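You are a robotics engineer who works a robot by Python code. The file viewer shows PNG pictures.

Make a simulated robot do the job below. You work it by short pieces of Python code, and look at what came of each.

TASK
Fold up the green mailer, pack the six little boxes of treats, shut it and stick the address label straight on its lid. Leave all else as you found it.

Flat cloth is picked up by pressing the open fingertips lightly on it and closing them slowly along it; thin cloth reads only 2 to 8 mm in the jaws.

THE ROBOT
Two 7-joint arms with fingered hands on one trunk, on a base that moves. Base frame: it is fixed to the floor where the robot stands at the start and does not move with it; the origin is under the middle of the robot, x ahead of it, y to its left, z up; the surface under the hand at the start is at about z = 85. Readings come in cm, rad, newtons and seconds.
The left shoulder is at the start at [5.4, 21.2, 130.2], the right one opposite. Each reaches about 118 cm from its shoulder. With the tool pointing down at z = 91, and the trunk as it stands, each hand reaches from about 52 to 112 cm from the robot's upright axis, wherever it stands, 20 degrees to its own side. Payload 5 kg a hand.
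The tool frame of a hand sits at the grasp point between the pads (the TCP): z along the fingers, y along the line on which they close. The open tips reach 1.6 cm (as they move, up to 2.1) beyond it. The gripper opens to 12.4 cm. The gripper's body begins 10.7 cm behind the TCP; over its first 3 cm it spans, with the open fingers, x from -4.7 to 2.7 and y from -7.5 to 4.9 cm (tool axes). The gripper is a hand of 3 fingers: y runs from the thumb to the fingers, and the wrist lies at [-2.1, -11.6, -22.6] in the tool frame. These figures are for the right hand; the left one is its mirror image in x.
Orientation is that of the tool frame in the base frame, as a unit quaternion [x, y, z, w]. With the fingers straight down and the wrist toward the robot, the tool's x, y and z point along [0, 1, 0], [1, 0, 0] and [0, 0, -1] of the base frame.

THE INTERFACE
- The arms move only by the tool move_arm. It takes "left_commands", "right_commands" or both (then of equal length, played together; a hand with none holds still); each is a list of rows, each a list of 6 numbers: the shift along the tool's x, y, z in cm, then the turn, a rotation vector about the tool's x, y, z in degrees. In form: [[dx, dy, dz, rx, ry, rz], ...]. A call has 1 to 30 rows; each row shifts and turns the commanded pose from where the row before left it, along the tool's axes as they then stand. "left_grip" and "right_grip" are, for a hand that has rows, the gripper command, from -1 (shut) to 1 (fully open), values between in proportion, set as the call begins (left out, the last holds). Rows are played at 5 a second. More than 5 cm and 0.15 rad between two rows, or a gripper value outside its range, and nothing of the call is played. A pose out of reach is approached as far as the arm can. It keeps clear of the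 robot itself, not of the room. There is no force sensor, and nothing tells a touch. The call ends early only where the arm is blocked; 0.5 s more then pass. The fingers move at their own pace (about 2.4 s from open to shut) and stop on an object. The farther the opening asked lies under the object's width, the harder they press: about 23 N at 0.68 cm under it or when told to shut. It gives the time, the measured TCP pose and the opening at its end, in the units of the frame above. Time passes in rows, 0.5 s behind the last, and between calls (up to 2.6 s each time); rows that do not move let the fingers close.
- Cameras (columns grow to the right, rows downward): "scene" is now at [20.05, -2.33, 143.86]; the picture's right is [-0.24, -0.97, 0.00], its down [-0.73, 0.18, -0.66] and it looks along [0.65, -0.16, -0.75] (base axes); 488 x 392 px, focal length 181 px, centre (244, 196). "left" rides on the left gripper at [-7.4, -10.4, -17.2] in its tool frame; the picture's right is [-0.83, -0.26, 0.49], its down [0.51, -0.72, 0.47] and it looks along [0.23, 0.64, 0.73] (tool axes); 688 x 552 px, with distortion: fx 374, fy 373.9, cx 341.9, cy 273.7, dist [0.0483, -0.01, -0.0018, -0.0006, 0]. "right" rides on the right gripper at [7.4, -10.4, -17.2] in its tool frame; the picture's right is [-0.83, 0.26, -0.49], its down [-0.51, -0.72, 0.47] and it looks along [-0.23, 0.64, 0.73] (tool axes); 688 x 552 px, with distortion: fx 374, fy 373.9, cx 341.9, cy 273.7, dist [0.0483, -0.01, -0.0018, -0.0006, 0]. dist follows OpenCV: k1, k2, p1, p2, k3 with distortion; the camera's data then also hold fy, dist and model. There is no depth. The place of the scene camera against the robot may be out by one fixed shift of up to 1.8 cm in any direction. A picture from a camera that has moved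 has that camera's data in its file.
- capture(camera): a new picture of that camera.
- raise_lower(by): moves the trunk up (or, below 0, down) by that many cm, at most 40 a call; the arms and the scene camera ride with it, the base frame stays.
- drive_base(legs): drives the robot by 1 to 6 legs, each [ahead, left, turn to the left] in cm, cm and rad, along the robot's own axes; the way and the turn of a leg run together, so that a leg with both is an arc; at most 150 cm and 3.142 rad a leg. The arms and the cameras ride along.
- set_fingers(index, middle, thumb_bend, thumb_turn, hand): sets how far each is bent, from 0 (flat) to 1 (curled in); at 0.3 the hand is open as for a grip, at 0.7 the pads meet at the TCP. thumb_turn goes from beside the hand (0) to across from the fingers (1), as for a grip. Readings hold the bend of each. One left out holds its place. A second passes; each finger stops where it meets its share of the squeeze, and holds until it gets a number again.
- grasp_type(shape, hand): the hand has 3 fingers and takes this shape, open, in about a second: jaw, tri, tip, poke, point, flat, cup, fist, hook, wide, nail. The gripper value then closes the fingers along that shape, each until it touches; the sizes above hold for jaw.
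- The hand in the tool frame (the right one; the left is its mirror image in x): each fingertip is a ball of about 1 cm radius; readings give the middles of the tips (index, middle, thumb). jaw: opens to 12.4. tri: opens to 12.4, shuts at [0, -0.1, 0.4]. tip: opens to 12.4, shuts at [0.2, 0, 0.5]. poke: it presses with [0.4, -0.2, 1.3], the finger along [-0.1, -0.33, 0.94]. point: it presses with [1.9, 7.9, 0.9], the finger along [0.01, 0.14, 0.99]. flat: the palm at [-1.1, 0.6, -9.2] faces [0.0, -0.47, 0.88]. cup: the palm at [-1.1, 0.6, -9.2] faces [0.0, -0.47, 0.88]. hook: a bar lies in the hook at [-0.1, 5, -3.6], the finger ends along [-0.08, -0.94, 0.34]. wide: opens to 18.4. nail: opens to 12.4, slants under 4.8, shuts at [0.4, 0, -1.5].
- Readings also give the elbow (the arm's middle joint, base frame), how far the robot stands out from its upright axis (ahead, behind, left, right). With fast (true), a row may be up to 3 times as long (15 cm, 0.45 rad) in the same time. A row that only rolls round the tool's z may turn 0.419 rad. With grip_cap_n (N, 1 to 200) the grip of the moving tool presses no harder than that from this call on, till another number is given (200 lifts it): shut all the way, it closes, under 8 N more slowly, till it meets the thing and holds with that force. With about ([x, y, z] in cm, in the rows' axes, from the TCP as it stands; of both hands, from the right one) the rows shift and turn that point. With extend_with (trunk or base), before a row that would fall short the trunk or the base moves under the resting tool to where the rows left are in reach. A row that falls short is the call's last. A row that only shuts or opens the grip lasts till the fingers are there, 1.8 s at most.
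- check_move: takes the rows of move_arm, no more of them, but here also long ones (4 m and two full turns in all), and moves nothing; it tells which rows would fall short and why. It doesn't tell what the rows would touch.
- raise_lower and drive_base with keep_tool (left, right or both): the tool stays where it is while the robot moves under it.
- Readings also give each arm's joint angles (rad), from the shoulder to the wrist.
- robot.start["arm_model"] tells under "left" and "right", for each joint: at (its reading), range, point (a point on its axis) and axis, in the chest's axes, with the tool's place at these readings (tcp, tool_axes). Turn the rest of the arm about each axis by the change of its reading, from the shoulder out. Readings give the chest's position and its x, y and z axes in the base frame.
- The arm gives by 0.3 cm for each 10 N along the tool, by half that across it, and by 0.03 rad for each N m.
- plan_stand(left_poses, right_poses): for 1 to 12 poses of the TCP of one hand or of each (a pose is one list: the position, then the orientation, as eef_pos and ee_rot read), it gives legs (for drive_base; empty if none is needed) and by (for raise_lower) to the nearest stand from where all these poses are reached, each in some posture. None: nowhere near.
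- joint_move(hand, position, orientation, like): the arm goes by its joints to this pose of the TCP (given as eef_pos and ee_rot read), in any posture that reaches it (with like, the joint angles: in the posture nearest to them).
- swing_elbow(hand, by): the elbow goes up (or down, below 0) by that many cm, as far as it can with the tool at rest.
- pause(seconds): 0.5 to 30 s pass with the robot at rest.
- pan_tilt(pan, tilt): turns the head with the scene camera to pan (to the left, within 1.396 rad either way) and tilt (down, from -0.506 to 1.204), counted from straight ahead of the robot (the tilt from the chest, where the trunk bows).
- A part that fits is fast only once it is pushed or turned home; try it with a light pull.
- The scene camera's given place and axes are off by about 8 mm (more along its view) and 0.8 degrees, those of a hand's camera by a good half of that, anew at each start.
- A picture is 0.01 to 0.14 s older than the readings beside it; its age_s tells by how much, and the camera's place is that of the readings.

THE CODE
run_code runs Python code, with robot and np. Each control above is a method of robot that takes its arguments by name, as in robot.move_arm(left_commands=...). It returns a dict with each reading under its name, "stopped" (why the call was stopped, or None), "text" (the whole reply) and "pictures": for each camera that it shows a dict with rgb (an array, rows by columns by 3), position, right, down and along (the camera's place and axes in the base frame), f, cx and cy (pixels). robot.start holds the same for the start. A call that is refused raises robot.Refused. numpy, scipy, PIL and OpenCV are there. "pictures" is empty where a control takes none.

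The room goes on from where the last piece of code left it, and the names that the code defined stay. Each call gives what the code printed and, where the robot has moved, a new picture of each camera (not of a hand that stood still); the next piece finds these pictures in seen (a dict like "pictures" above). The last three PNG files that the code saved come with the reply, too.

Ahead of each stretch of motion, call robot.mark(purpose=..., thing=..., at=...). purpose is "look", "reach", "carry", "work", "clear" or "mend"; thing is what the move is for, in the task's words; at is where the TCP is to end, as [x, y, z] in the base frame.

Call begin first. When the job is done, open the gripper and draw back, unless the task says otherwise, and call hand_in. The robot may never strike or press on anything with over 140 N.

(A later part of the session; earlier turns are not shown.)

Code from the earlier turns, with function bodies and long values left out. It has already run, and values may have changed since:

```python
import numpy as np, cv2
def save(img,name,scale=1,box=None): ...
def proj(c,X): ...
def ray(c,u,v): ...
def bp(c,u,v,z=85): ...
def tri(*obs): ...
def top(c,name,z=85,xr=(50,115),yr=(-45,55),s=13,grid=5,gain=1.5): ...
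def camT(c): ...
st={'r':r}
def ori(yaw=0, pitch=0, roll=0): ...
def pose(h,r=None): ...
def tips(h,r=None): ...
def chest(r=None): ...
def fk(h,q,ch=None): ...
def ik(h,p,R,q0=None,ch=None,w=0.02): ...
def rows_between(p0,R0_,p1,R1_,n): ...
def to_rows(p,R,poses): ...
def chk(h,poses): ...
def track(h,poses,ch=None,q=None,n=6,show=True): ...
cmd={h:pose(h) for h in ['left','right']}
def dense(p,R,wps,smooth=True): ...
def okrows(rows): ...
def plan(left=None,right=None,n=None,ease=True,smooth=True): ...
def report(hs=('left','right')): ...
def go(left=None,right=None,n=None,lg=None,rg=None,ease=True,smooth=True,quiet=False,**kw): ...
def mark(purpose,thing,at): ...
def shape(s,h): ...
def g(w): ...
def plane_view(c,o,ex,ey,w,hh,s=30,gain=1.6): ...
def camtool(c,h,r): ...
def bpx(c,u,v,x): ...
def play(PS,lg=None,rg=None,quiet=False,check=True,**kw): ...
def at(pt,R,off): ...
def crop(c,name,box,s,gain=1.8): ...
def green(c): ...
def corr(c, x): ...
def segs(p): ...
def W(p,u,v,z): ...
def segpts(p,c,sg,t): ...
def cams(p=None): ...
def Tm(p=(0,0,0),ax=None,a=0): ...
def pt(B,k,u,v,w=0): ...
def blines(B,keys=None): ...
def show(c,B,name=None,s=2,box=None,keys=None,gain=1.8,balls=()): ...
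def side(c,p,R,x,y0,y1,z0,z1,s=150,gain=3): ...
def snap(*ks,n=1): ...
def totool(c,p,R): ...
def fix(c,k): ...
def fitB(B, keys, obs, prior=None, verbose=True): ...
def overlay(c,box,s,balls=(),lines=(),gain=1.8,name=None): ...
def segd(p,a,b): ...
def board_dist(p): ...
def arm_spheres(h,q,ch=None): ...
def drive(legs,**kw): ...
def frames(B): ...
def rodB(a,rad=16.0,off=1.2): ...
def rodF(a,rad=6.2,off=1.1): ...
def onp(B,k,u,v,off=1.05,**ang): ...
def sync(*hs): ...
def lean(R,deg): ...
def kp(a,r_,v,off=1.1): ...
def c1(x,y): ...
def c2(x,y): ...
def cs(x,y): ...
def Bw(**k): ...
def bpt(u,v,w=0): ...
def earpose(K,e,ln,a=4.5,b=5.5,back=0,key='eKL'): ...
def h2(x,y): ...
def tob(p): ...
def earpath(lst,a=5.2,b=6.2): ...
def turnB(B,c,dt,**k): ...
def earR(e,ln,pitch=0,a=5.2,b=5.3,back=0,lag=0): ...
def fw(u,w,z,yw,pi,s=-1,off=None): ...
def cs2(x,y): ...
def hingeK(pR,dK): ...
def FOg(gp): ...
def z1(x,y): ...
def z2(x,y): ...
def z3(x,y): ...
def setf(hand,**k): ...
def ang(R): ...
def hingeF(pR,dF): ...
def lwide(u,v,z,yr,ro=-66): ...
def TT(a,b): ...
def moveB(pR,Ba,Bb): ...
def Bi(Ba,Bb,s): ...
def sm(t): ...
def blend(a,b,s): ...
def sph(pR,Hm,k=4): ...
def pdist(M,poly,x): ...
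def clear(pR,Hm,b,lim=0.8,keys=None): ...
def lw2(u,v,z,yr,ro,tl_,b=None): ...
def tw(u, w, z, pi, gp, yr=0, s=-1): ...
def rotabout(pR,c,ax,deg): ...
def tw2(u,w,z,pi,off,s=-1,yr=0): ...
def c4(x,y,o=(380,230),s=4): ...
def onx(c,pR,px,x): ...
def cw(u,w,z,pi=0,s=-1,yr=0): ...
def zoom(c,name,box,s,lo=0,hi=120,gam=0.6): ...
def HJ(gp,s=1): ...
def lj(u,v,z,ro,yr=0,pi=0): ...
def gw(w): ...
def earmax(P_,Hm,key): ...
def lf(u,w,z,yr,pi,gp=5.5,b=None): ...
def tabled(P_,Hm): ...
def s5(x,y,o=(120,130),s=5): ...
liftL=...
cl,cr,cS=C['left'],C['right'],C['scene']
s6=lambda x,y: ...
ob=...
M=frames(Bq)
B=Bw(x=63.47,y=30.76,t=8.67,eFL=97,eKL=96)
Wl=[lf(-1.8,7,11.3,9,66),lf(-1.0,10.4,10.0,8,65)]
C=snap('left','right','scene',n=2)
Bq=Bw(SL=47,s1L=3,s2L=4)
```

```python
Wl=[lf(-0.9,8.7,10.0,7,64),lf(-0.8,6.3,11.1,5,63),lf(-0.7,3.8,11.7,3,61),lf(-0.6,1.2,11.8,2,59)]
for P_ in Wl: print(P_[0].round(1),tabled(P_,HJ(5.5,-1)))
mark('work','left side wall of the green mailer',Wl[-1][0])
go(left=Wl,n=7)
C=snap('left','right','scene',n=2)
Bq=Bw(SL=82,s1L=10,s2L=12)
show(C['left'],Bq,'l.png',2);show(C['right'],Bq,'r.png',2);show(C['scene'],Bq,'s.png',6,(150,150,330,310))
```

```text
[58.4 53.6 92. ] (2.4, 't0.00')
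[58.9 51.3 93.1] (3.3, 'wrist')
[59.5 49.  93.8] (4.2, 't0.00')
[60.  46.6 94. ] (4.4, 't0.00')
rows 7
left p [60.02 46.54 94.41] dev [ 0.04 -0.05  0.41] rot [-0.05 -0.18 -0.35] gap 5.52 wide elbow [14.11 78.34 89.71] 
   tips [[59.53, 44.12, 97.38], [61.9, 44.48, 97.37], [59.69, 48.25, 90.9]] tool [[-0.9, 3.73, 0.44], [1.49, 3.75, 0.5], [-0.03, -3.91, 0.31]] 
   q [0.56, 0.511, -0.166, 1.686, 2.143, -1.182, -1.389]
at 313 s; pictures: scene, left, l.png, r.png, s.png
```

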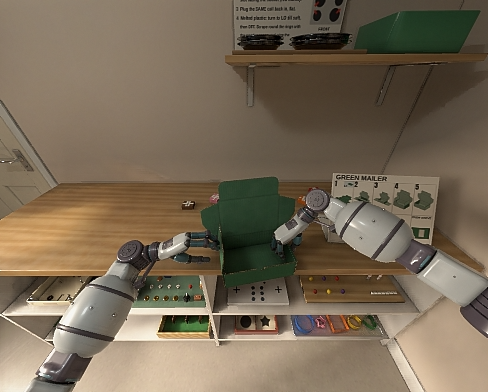

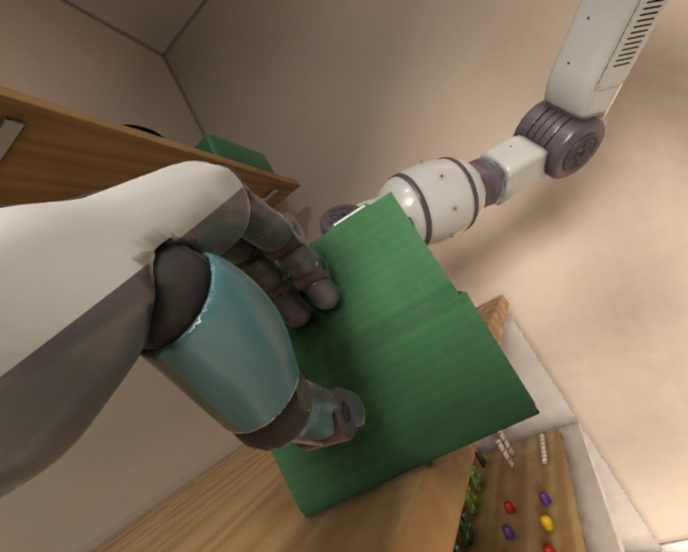

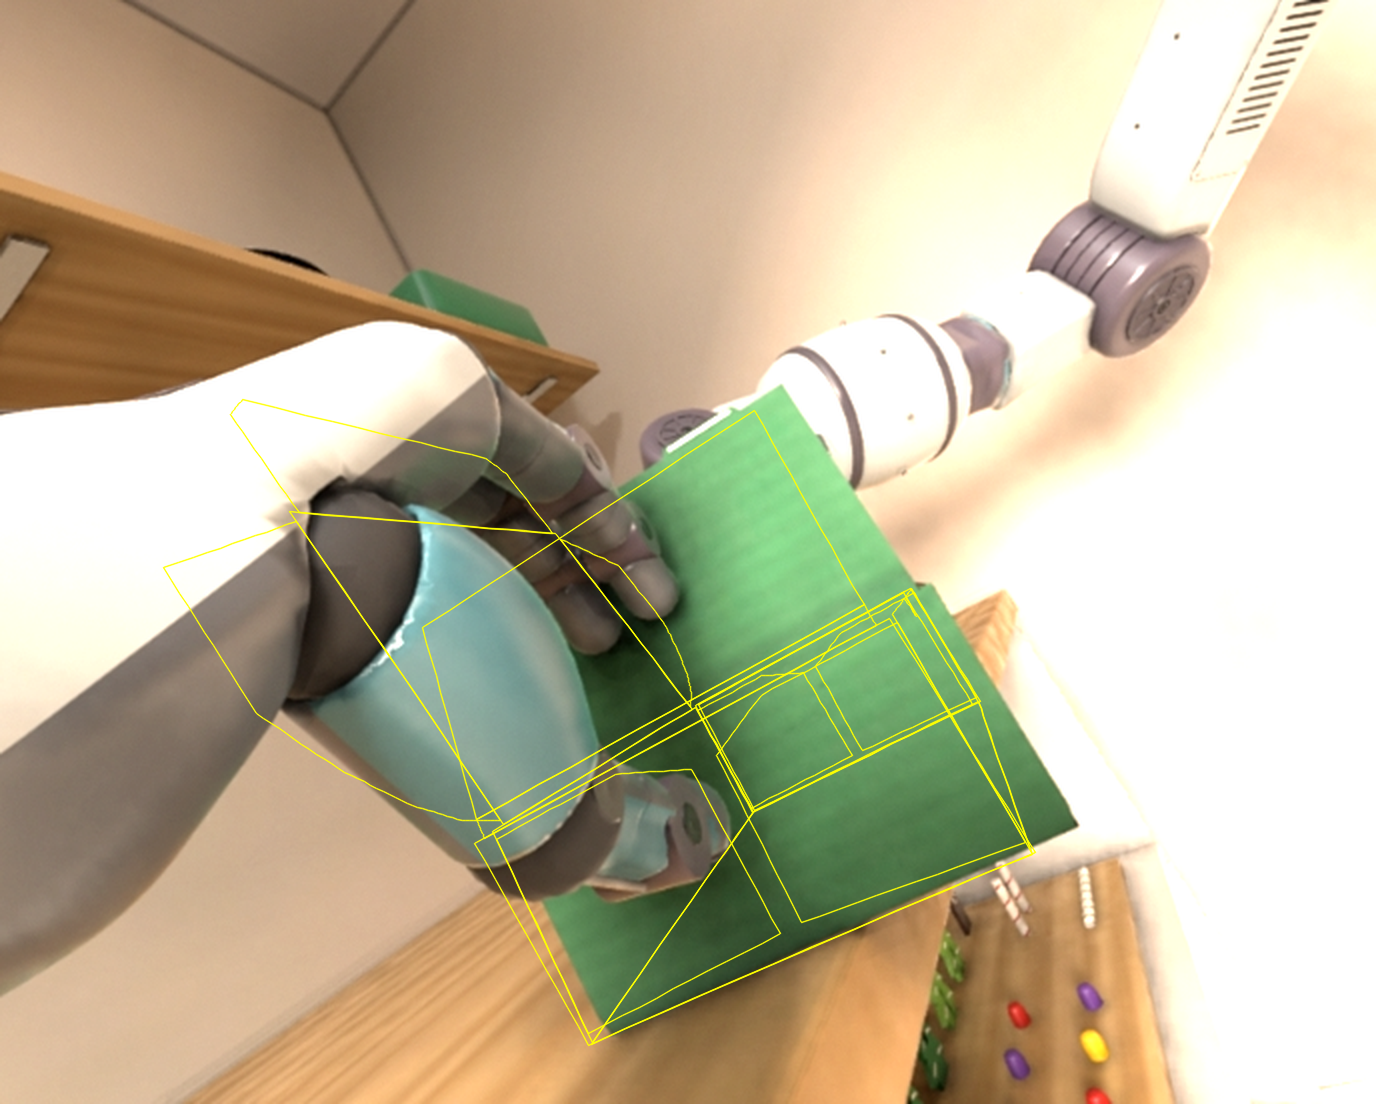

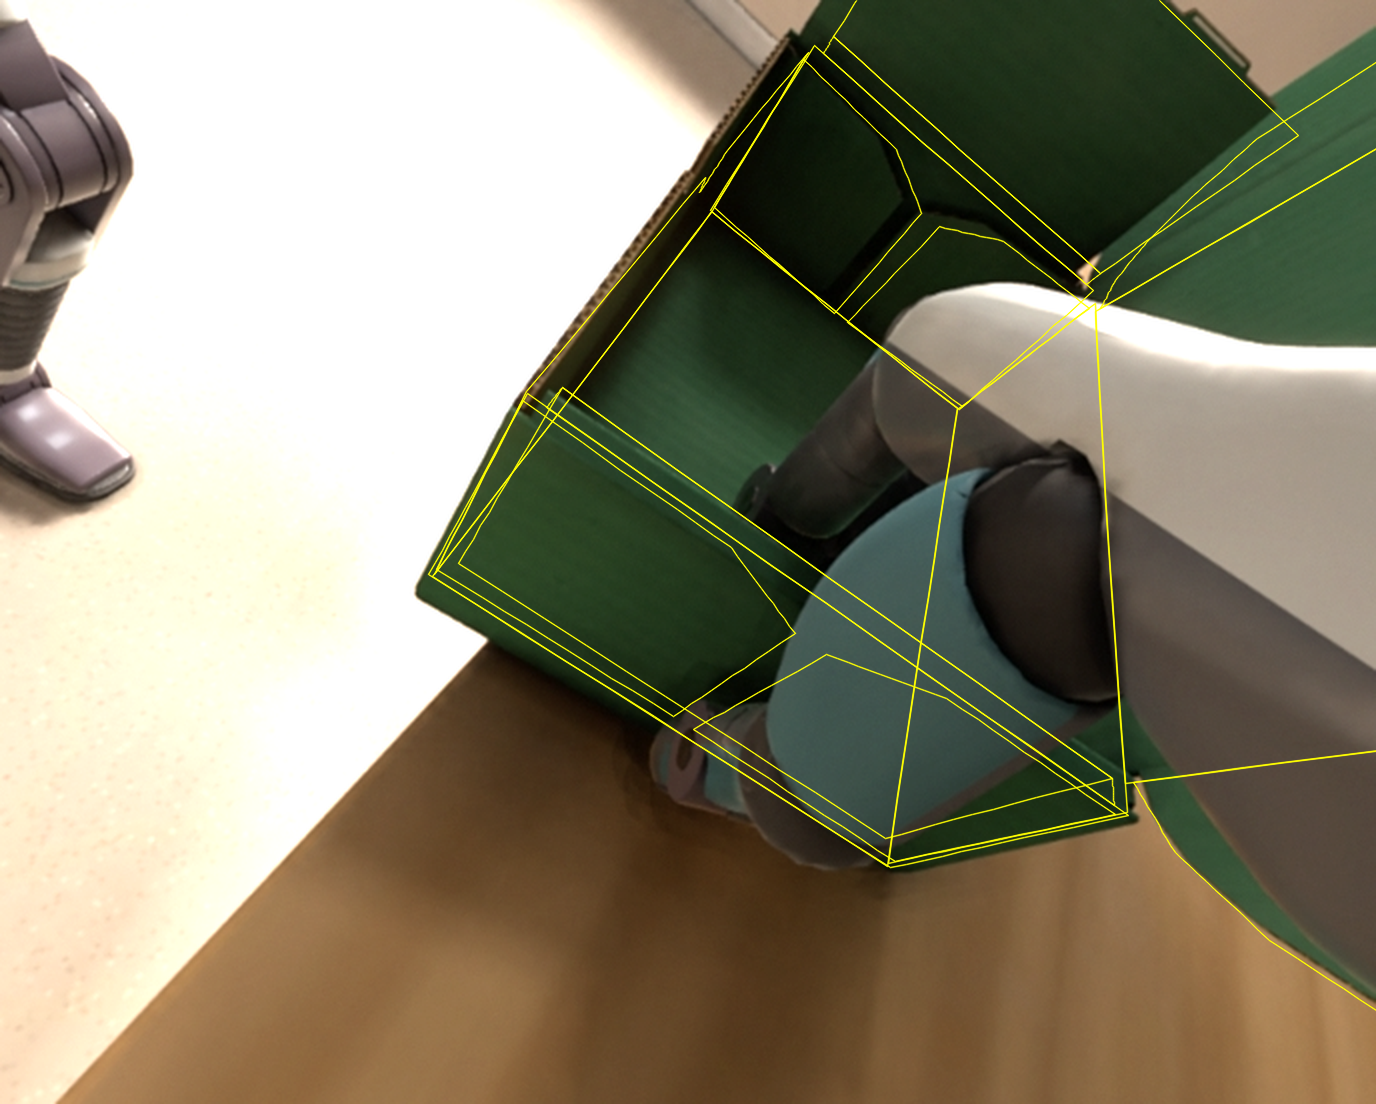

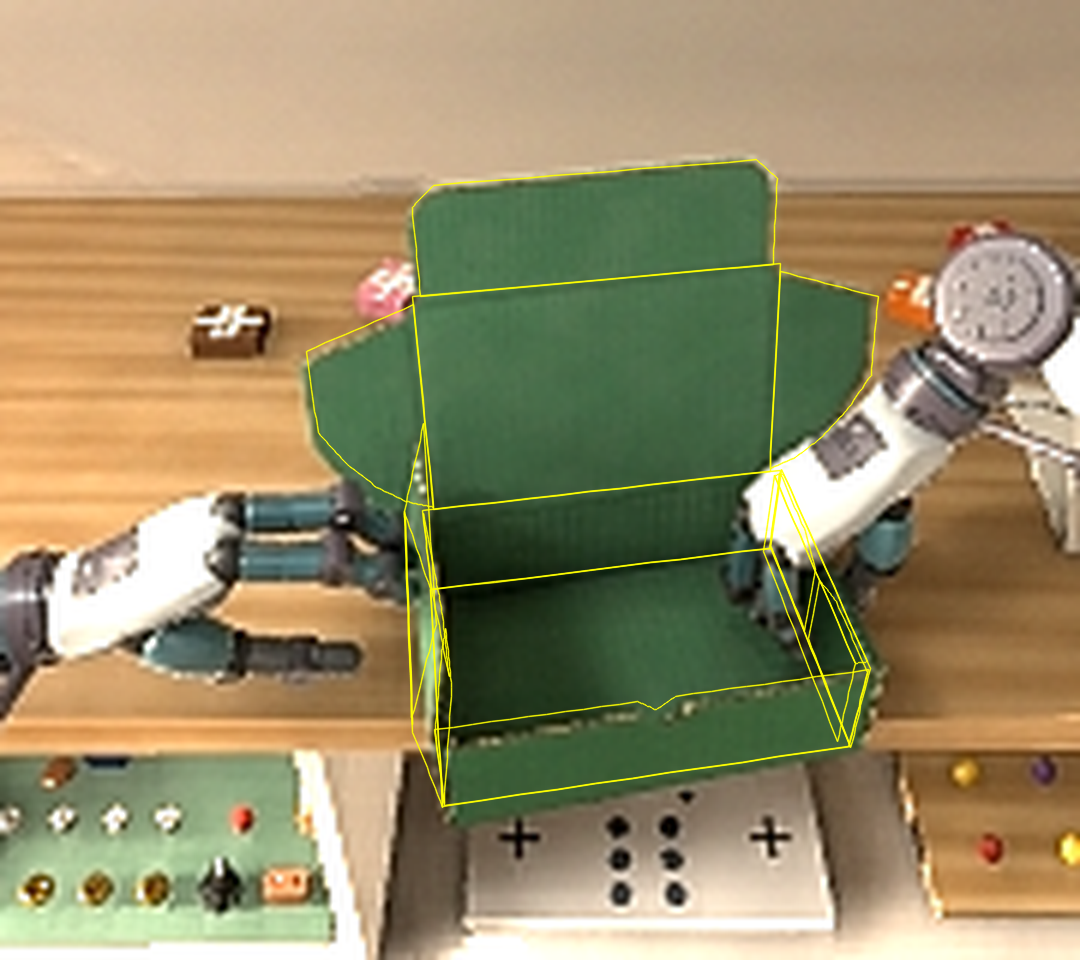

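```python
cl,cr,cS=C['left'],C['right'],C['scene']
ob=[(cl,'SL',-8.2,0,*h2(1078,825)),(cl,'SL',8.2,0,*h2(612,1033)),(cl,'SL',-8.2,7.9,*h2(932,585)),(cl,'s2L',-7.75,7.75,*h2(782,385)),
(cr,'SR',-8.2,0,*h2(416,592)),(cr,'SR',-8.2,-7.9,*h2(515,407)),(cr,'SR',8.2,-7.9,*h2(1138,818)),(cr,'F',-7.84,12.5,*h2(790,32)),(cr,'eFL',-6.3,7.75,*h2(905,197)),(cr,'eKL',6.3,7.75,*h2(925,212)),(cr,'SL',8.2,7.9,*h2(1082,275)),(cS,'base',-8.1,12.6,*s6(452,828)),(cS,'s2L',7.75,7.75,*s6(417,432))]
Bq['s1L']=5
B=fitB(Bq,['x','y','t','roll','SL','s2L','eFL','eKL'],ob)
M=frames(B)
for t in tips('left'): print(tob(t).round(2),(np.linalg.inv(M['s2L'])@np.r_[t,1])[:3].round(2))
print([tob(t).round(2) for t in tips('right')])
show(cl,B,'l.png',2);show(cr,B,'r.png',3,(300,0,688,260),gain=3)
```

```text
{'x': 62.91, 'y': 30.52, 't': 11.52, 'roll': 0.42, 'SL': 86.38, 's2L': 5.78, 'eFL': 96.5, 'eKL': 97.36} res [-4.   0.6  0.6  0.5 -3.6  3.4 -0.3  0.1  1.1 -0.  -1.   4.2 -6.5 -4.9 -3.7  0.8 -1.3 -0.6 -2.2  0.  -2.4  0.3  0.3 -0.7  0.1  0.2]
[-0.59 14.09 12.08] [-0.59  3.34 -1.43]
[ 1.8  13.98 12.07] [ 1.8   3.35 -1.32]
[ 0.38 18.06  5.56] [ 0.38 -3.62 -4.56]
[array([ -1.23, -11.38,   1.57]), array([  1.23, -11.32,   1.67]), array([ -0.17, -13.76,   1.64])]
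at 313 s; pictures: l.png, r.png
```

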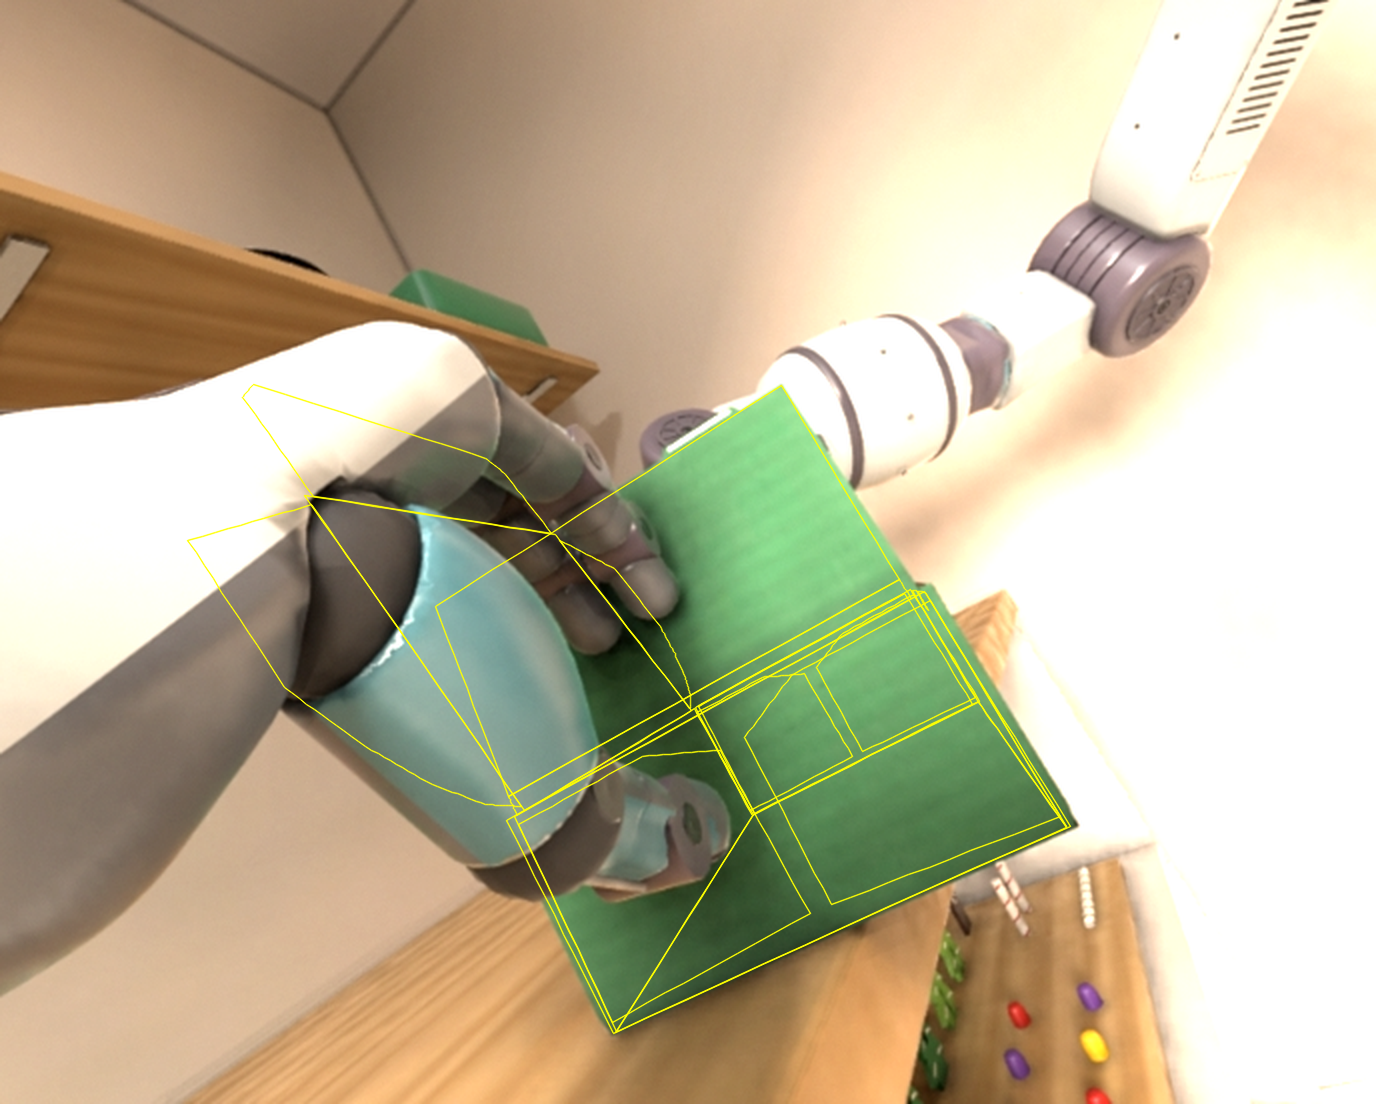

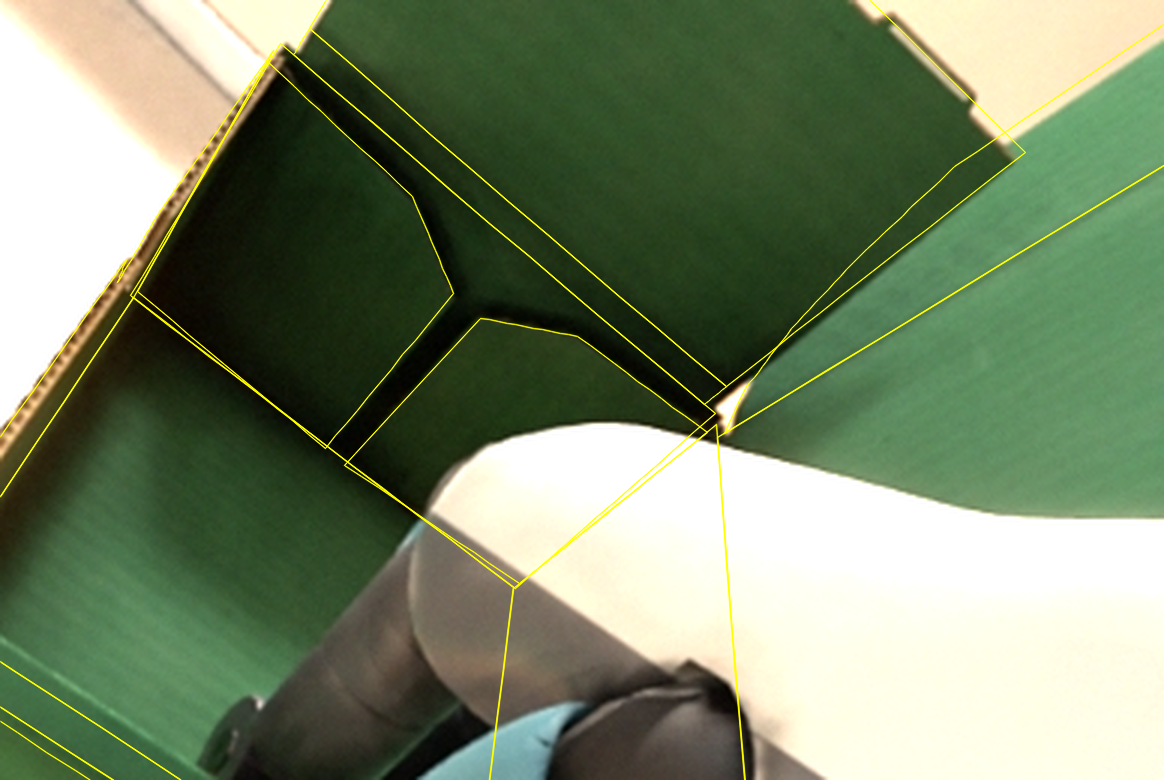

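```python
B.update(roll=0)
Wl=[lf(0.5,-0.5,11.7,0,57),lf(0.5,-2.3,11.2,0,54),lf(0.5,-3.75,10.3,0,48),lf(0.5,-5.05,8.9,0,35)]
for P_ in Wl: print(P_[0].round(1),tob(P_[0]+P_[1]@np.array([0,-3.91,0.31])).round(2),tabled(P_,HJ(5.5,-1)))
go(left=Wl,n=8)
print([tob(t).round(2) for t in tips('left')])
C=snap('left','right','scene',n=2)
Bq=Bw(SL=89,s1L=42,s2L=52)
show(C['left'],Bq,'l.png',2);show(C['right'],Bq,'r.png',2,gain=2.6);show(C['scene'],Bq,'s.png',6,(150,150,330,310))
```

```text
[60.1 44.8 94. ] [ 0.12 16.46  5.34] (4.4, 't0.00')
[60.4 43.2 93.6] [ 0.12 14.99  5.07] (4.2, 't0.00')
[60.7 42.1 93. ] [ 0.12 14.15  4.7 ] (3.8, 't0.00')
[60.8 41.3 92.3] [ 0.12 13.97  4.63] (3.7, 't0.00')
rows 8
left p [60.86 41.3  92.69] dev [0.02 0.03 0.36] rot [0.01 0.03 0.06] gap 5.58 wide elbow [19.91 82.51 94.61] 
   tips [[60.65, 37.87, 94.47], [63.15, 38.31, 94.51], [60.27, 44.15, 90.12]] tool [[-0.9, 3.73, 0.44], [1.64, 3.82, 0.45], [-0.01, -3.86, 0.43]] 
   q [0.728, 0.623, -0.426, 1.826, 1.73, -1.045, -1.004]
[array([-0.75,  7.66,  9.27]), array([1.79, 7.59, 9.31]), array([ 0.13, 13.89,  4.92])]
at 315 s; pictures: scene, left, l.png, r.png, s.png
```

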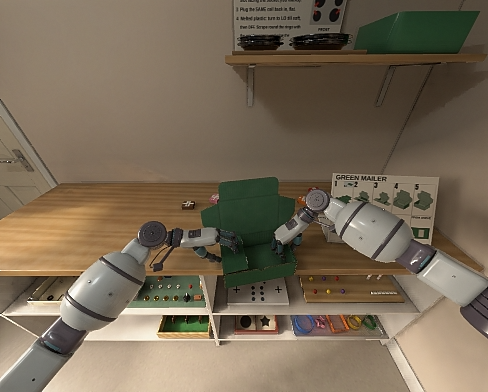

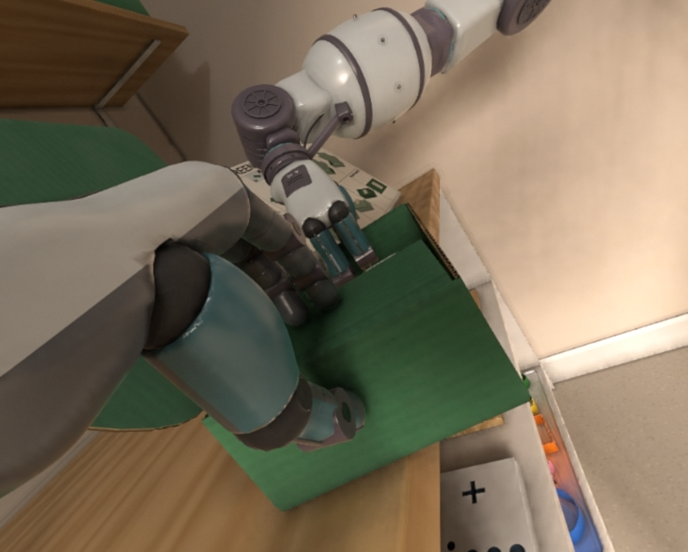

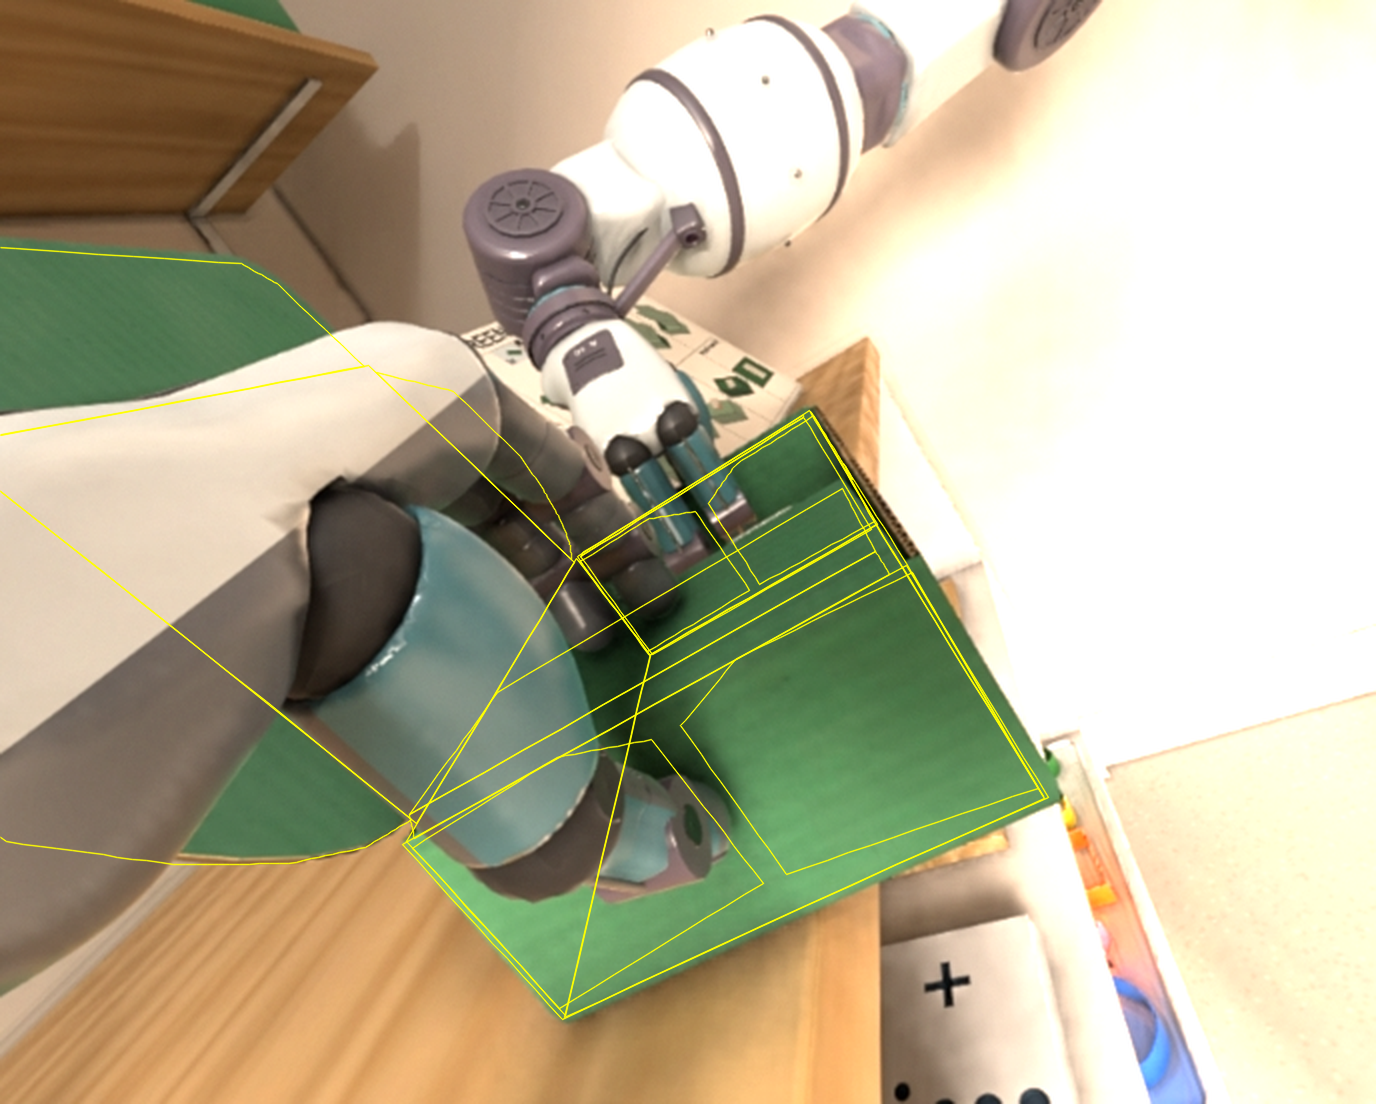

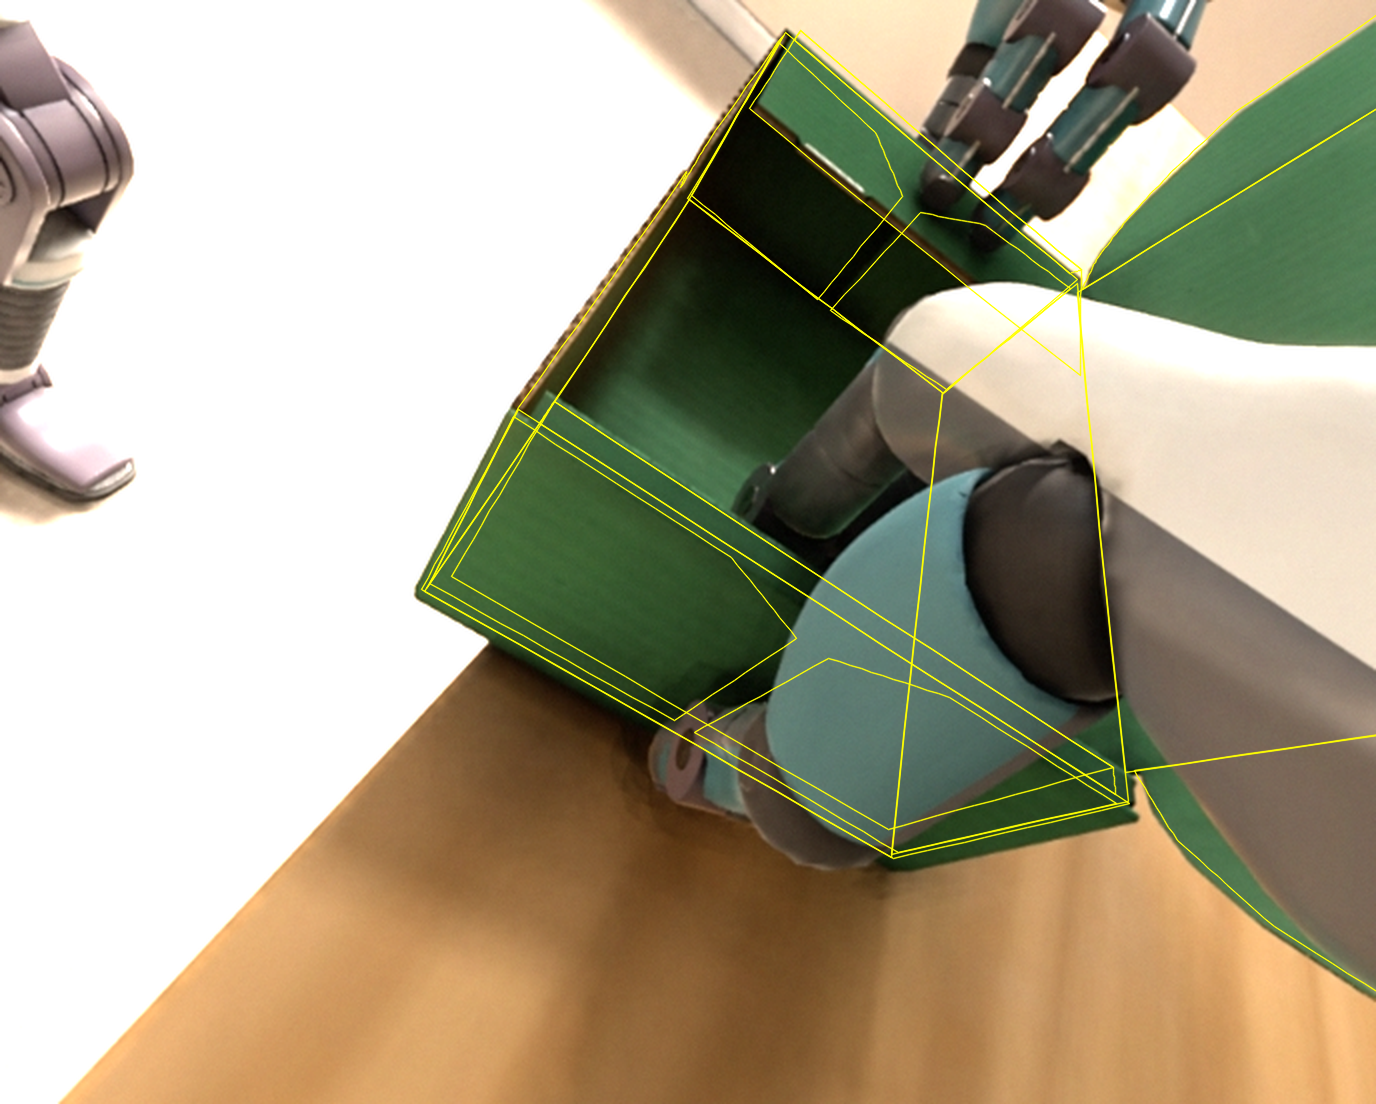

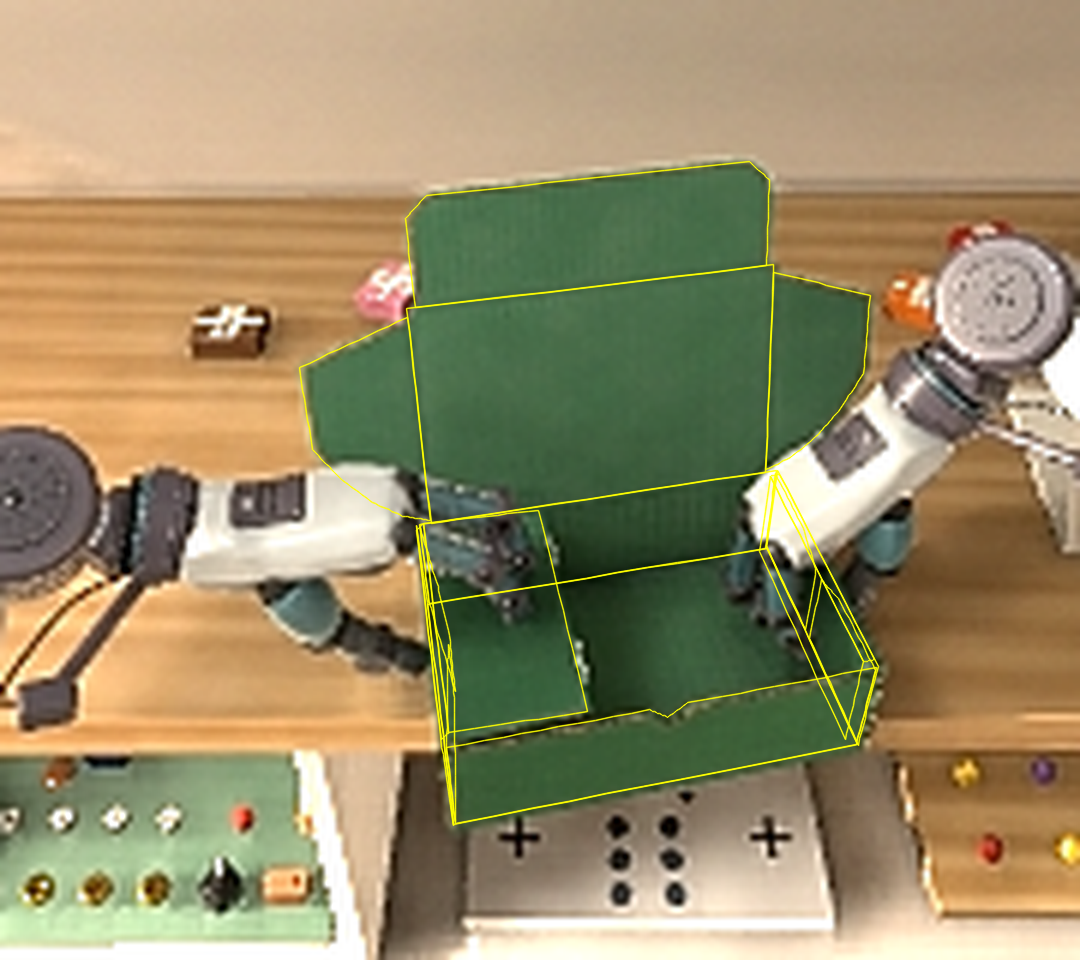

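```python
TOl=(0,-3.87,0.4)
WB=[tw2(0,1.2,4.3,pi,TOl,s=1) for pi in (27,20,13,7)]
go(left=WB,n=6)
print([tob(t).round(2) for t in tips('left')])
dv=pose('left')[0]-cmd['left'][0]
if dv[2]<0.7:
    setf('left',index=0.70,middle=0.70)
    print([tob(t).round(2) for t in tips('left')])
    go(left=[tw2(0,1.2,2.8,3,TOl,s=1),tw2(0,1.2,1.45,0,TOl,s=1)],n=5)
    print([tob(t).round(2) for t in tips('left')])
C=snap('left','right','scene',n=2)
Bq=Bw(SL=89.5,s1L=70,s2L=95)
show(C['left'],Bq,'l.png',2);show(C['right'],Bq,'r.png',4,(300,0,600,260),gain=3)
```

```text
rows 6
left p [61.04 40.33 90.74] dev [0.13 0.   0.37] rot [-0.19 -0.18  0.23] gap 5.52 wide elbow [27.87 82.12 99.32] 
   tips [[60.93, 36.47, 90.77], [63.4, 36.97, 90.67], [60.27, 44.02, 89.83]] tool [[-0.9, 3.73, 0.44], [1.62, 3.73, 0.55], [-0.01, -3.86, 0.43]] 
   q [0.977, 0.637, -0.688, 1.876, 1.325, -1.255, -0.592]
[array([-0.75,  6.23,  5.57]), array([1.77, 6.22, 5.47]), array([ 0.11, 13.76,  4.63])]
left None [0.57, 0.56, 0.54, 1.0] [[-0.9, 2.63, 0.82], [1.66, 3.06, 0.68], [0.08, -4.04, 0.44]]
[array([-0.81,  7.23,  5.04]), array([1.75, 6.83, 5.23]), array([ 0.15, 13.9 ,  4.57])]
rows 5
left p [60.89 40.33 87.47] dev [-0.04  0.08  0.42] rot [-0.08 -0.14  0.35] gap 4.81 fingers elbow [29.15 80.89 99.53] 
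   tips [[60.59, 37.89, 86.65], [63.14, 37.67, 86.8], [60.1, 44.27, 87.19]] tool [[-0.79, 2.32, 0.82], [1.66, 3.06, 0.68], [0.04, -4.02, 0.27]] 
   q [1.011, 0.611, -0.764, 1.841, 1.229, -1.309, -0.552]
[array([-0.8 ,  7.69,  1.45]), array([1.66, 6.97, 1.6 ]), array([-0.01, 14.04,  1.99])]
at 319 s; pictures: scene, left, l.png, r.png
```

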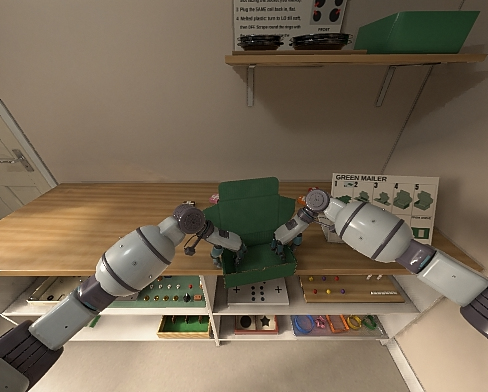

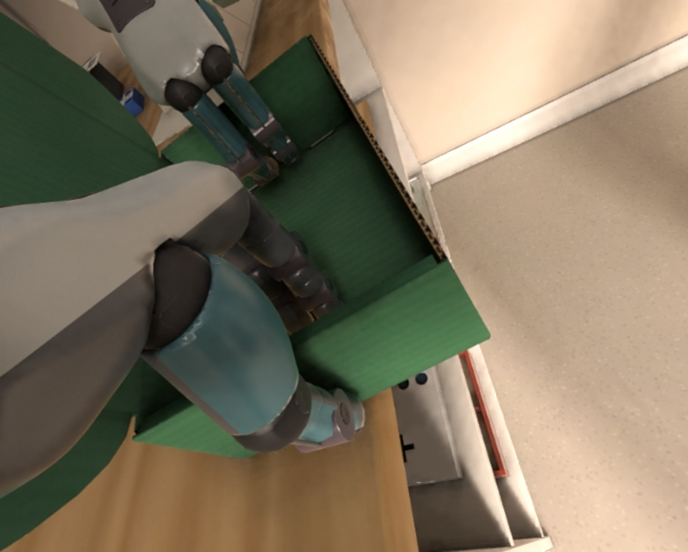

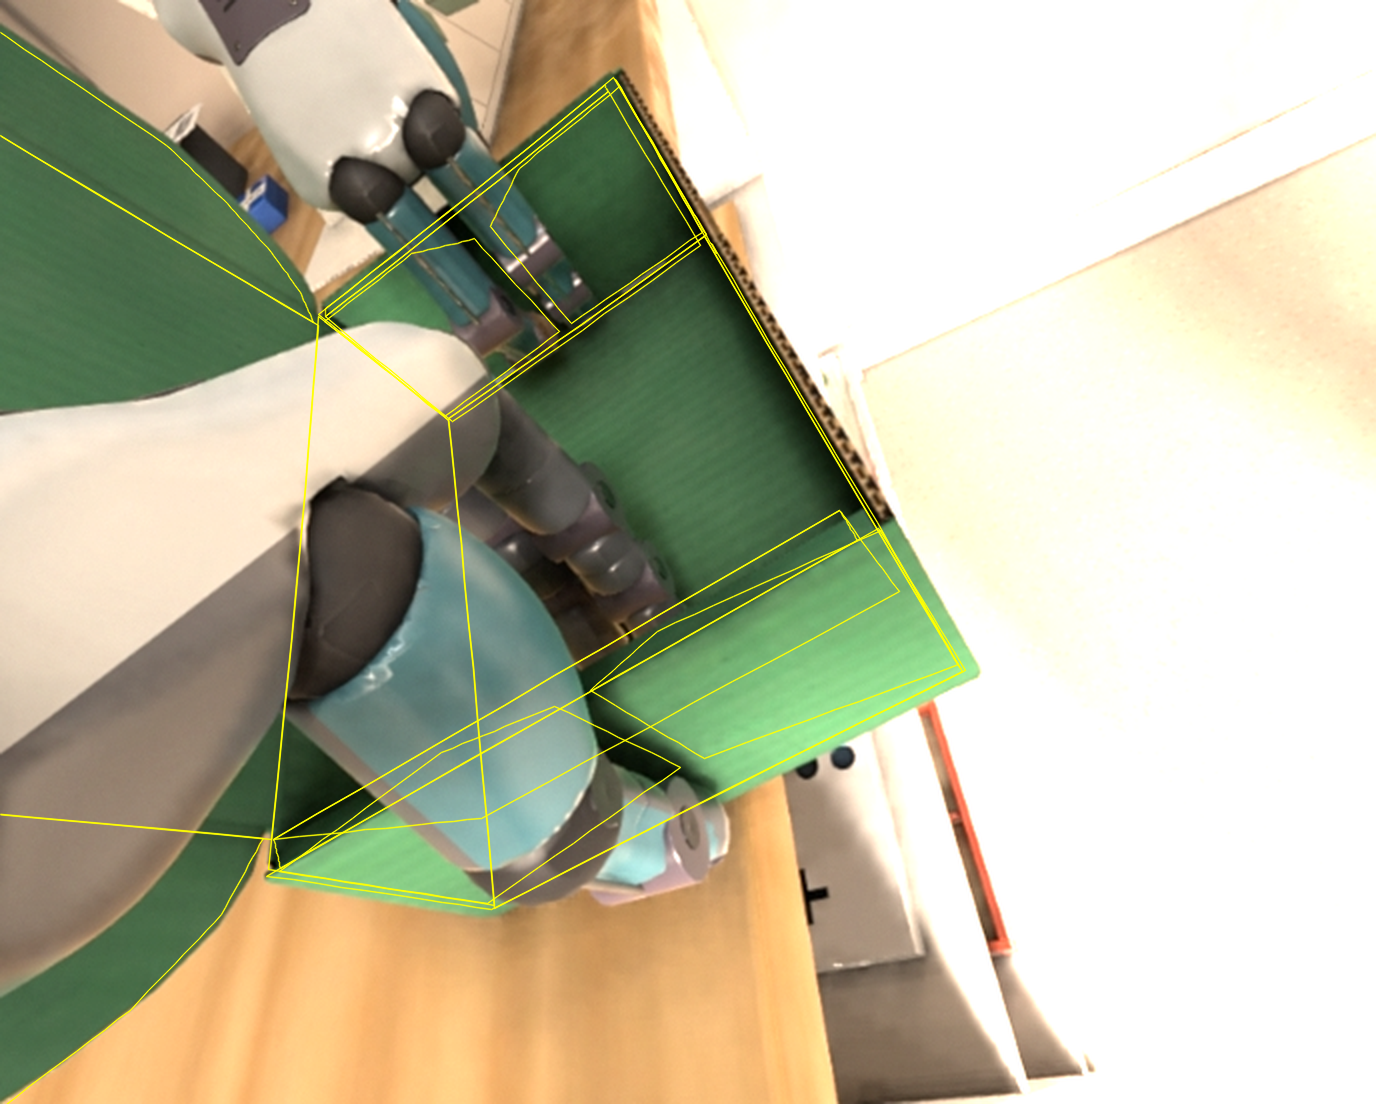

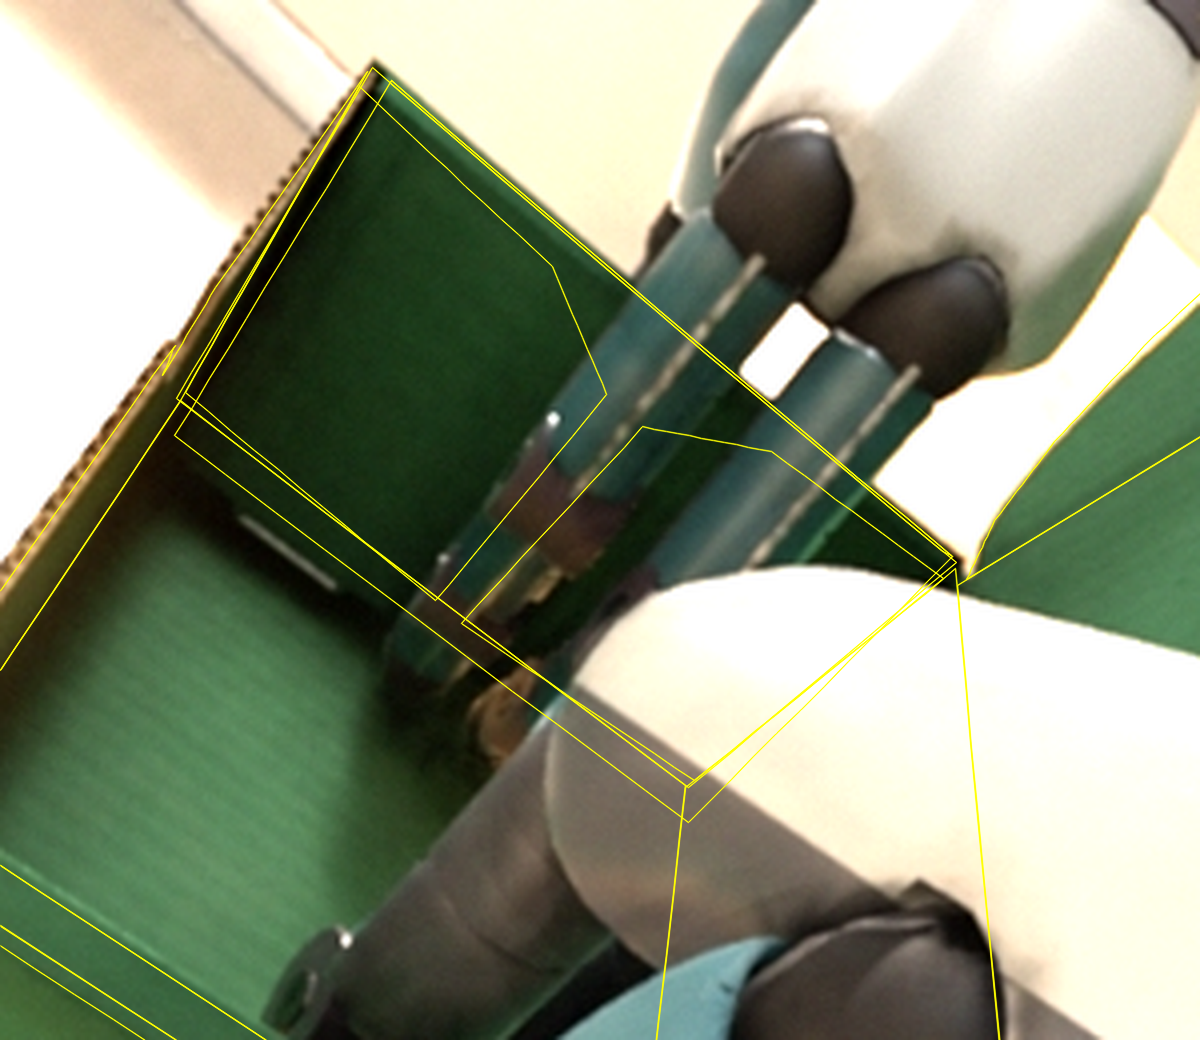

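```python
P_=cw(0,-0.3,1.35,0,s=1)
PS={'left':[blend(cmd['left'],P_,np.clip((i)/5,0,1)) for i in range(10)]}
r=play(PS,lg=-1,grip_cap_n=200)
print([tob(t).round(2) for t in tips('left')],st['r']['left_bend'])
print([x for x in r['text'].split('\n') if not x.startswith(('left','right','chest','head','trunk','robot','stands'))])
C=snap('left','right',n=4)
Bq=Bw(SL=90,s1L=90,s2L=90,eFL=90,eKL=90)
show(C['left'],Bq,'l.png',2);zoom(C['right'],'r.png',(300,0,600,260),4,hi=90)
```

```text
rows 10
left p [60.53 42.34 87.2 ] dev [ 0.08 -0.22  0.2 ] rot [-0.19 -0.17  0.46] gap 0.63 wide elbow [27.65 82.31 99.75] 
   tips [[58.94, 41.84, 86.78], [62.11, 42.23, 86.92], [59.81, 44.32, 86.94]] tool [[-1.66, 0.16, 0.42], [1.52, 0.44, 0.29], [-0.3, -2.08, 0.25]] 
   q [0.988, 0.649, -0.744, 1.855, 1.25, -1.297, -0.572]
[array([-1.63, 11.89,  1.58]), array([ 1.55, 11.64,  1.72]), array([-0.29, 14.14,  1.74])] [0.71, 0.72, 0.61, 1.0]
['clock: 321.6']
at 322 s; pictures: scene, left, l.png, r.png
```

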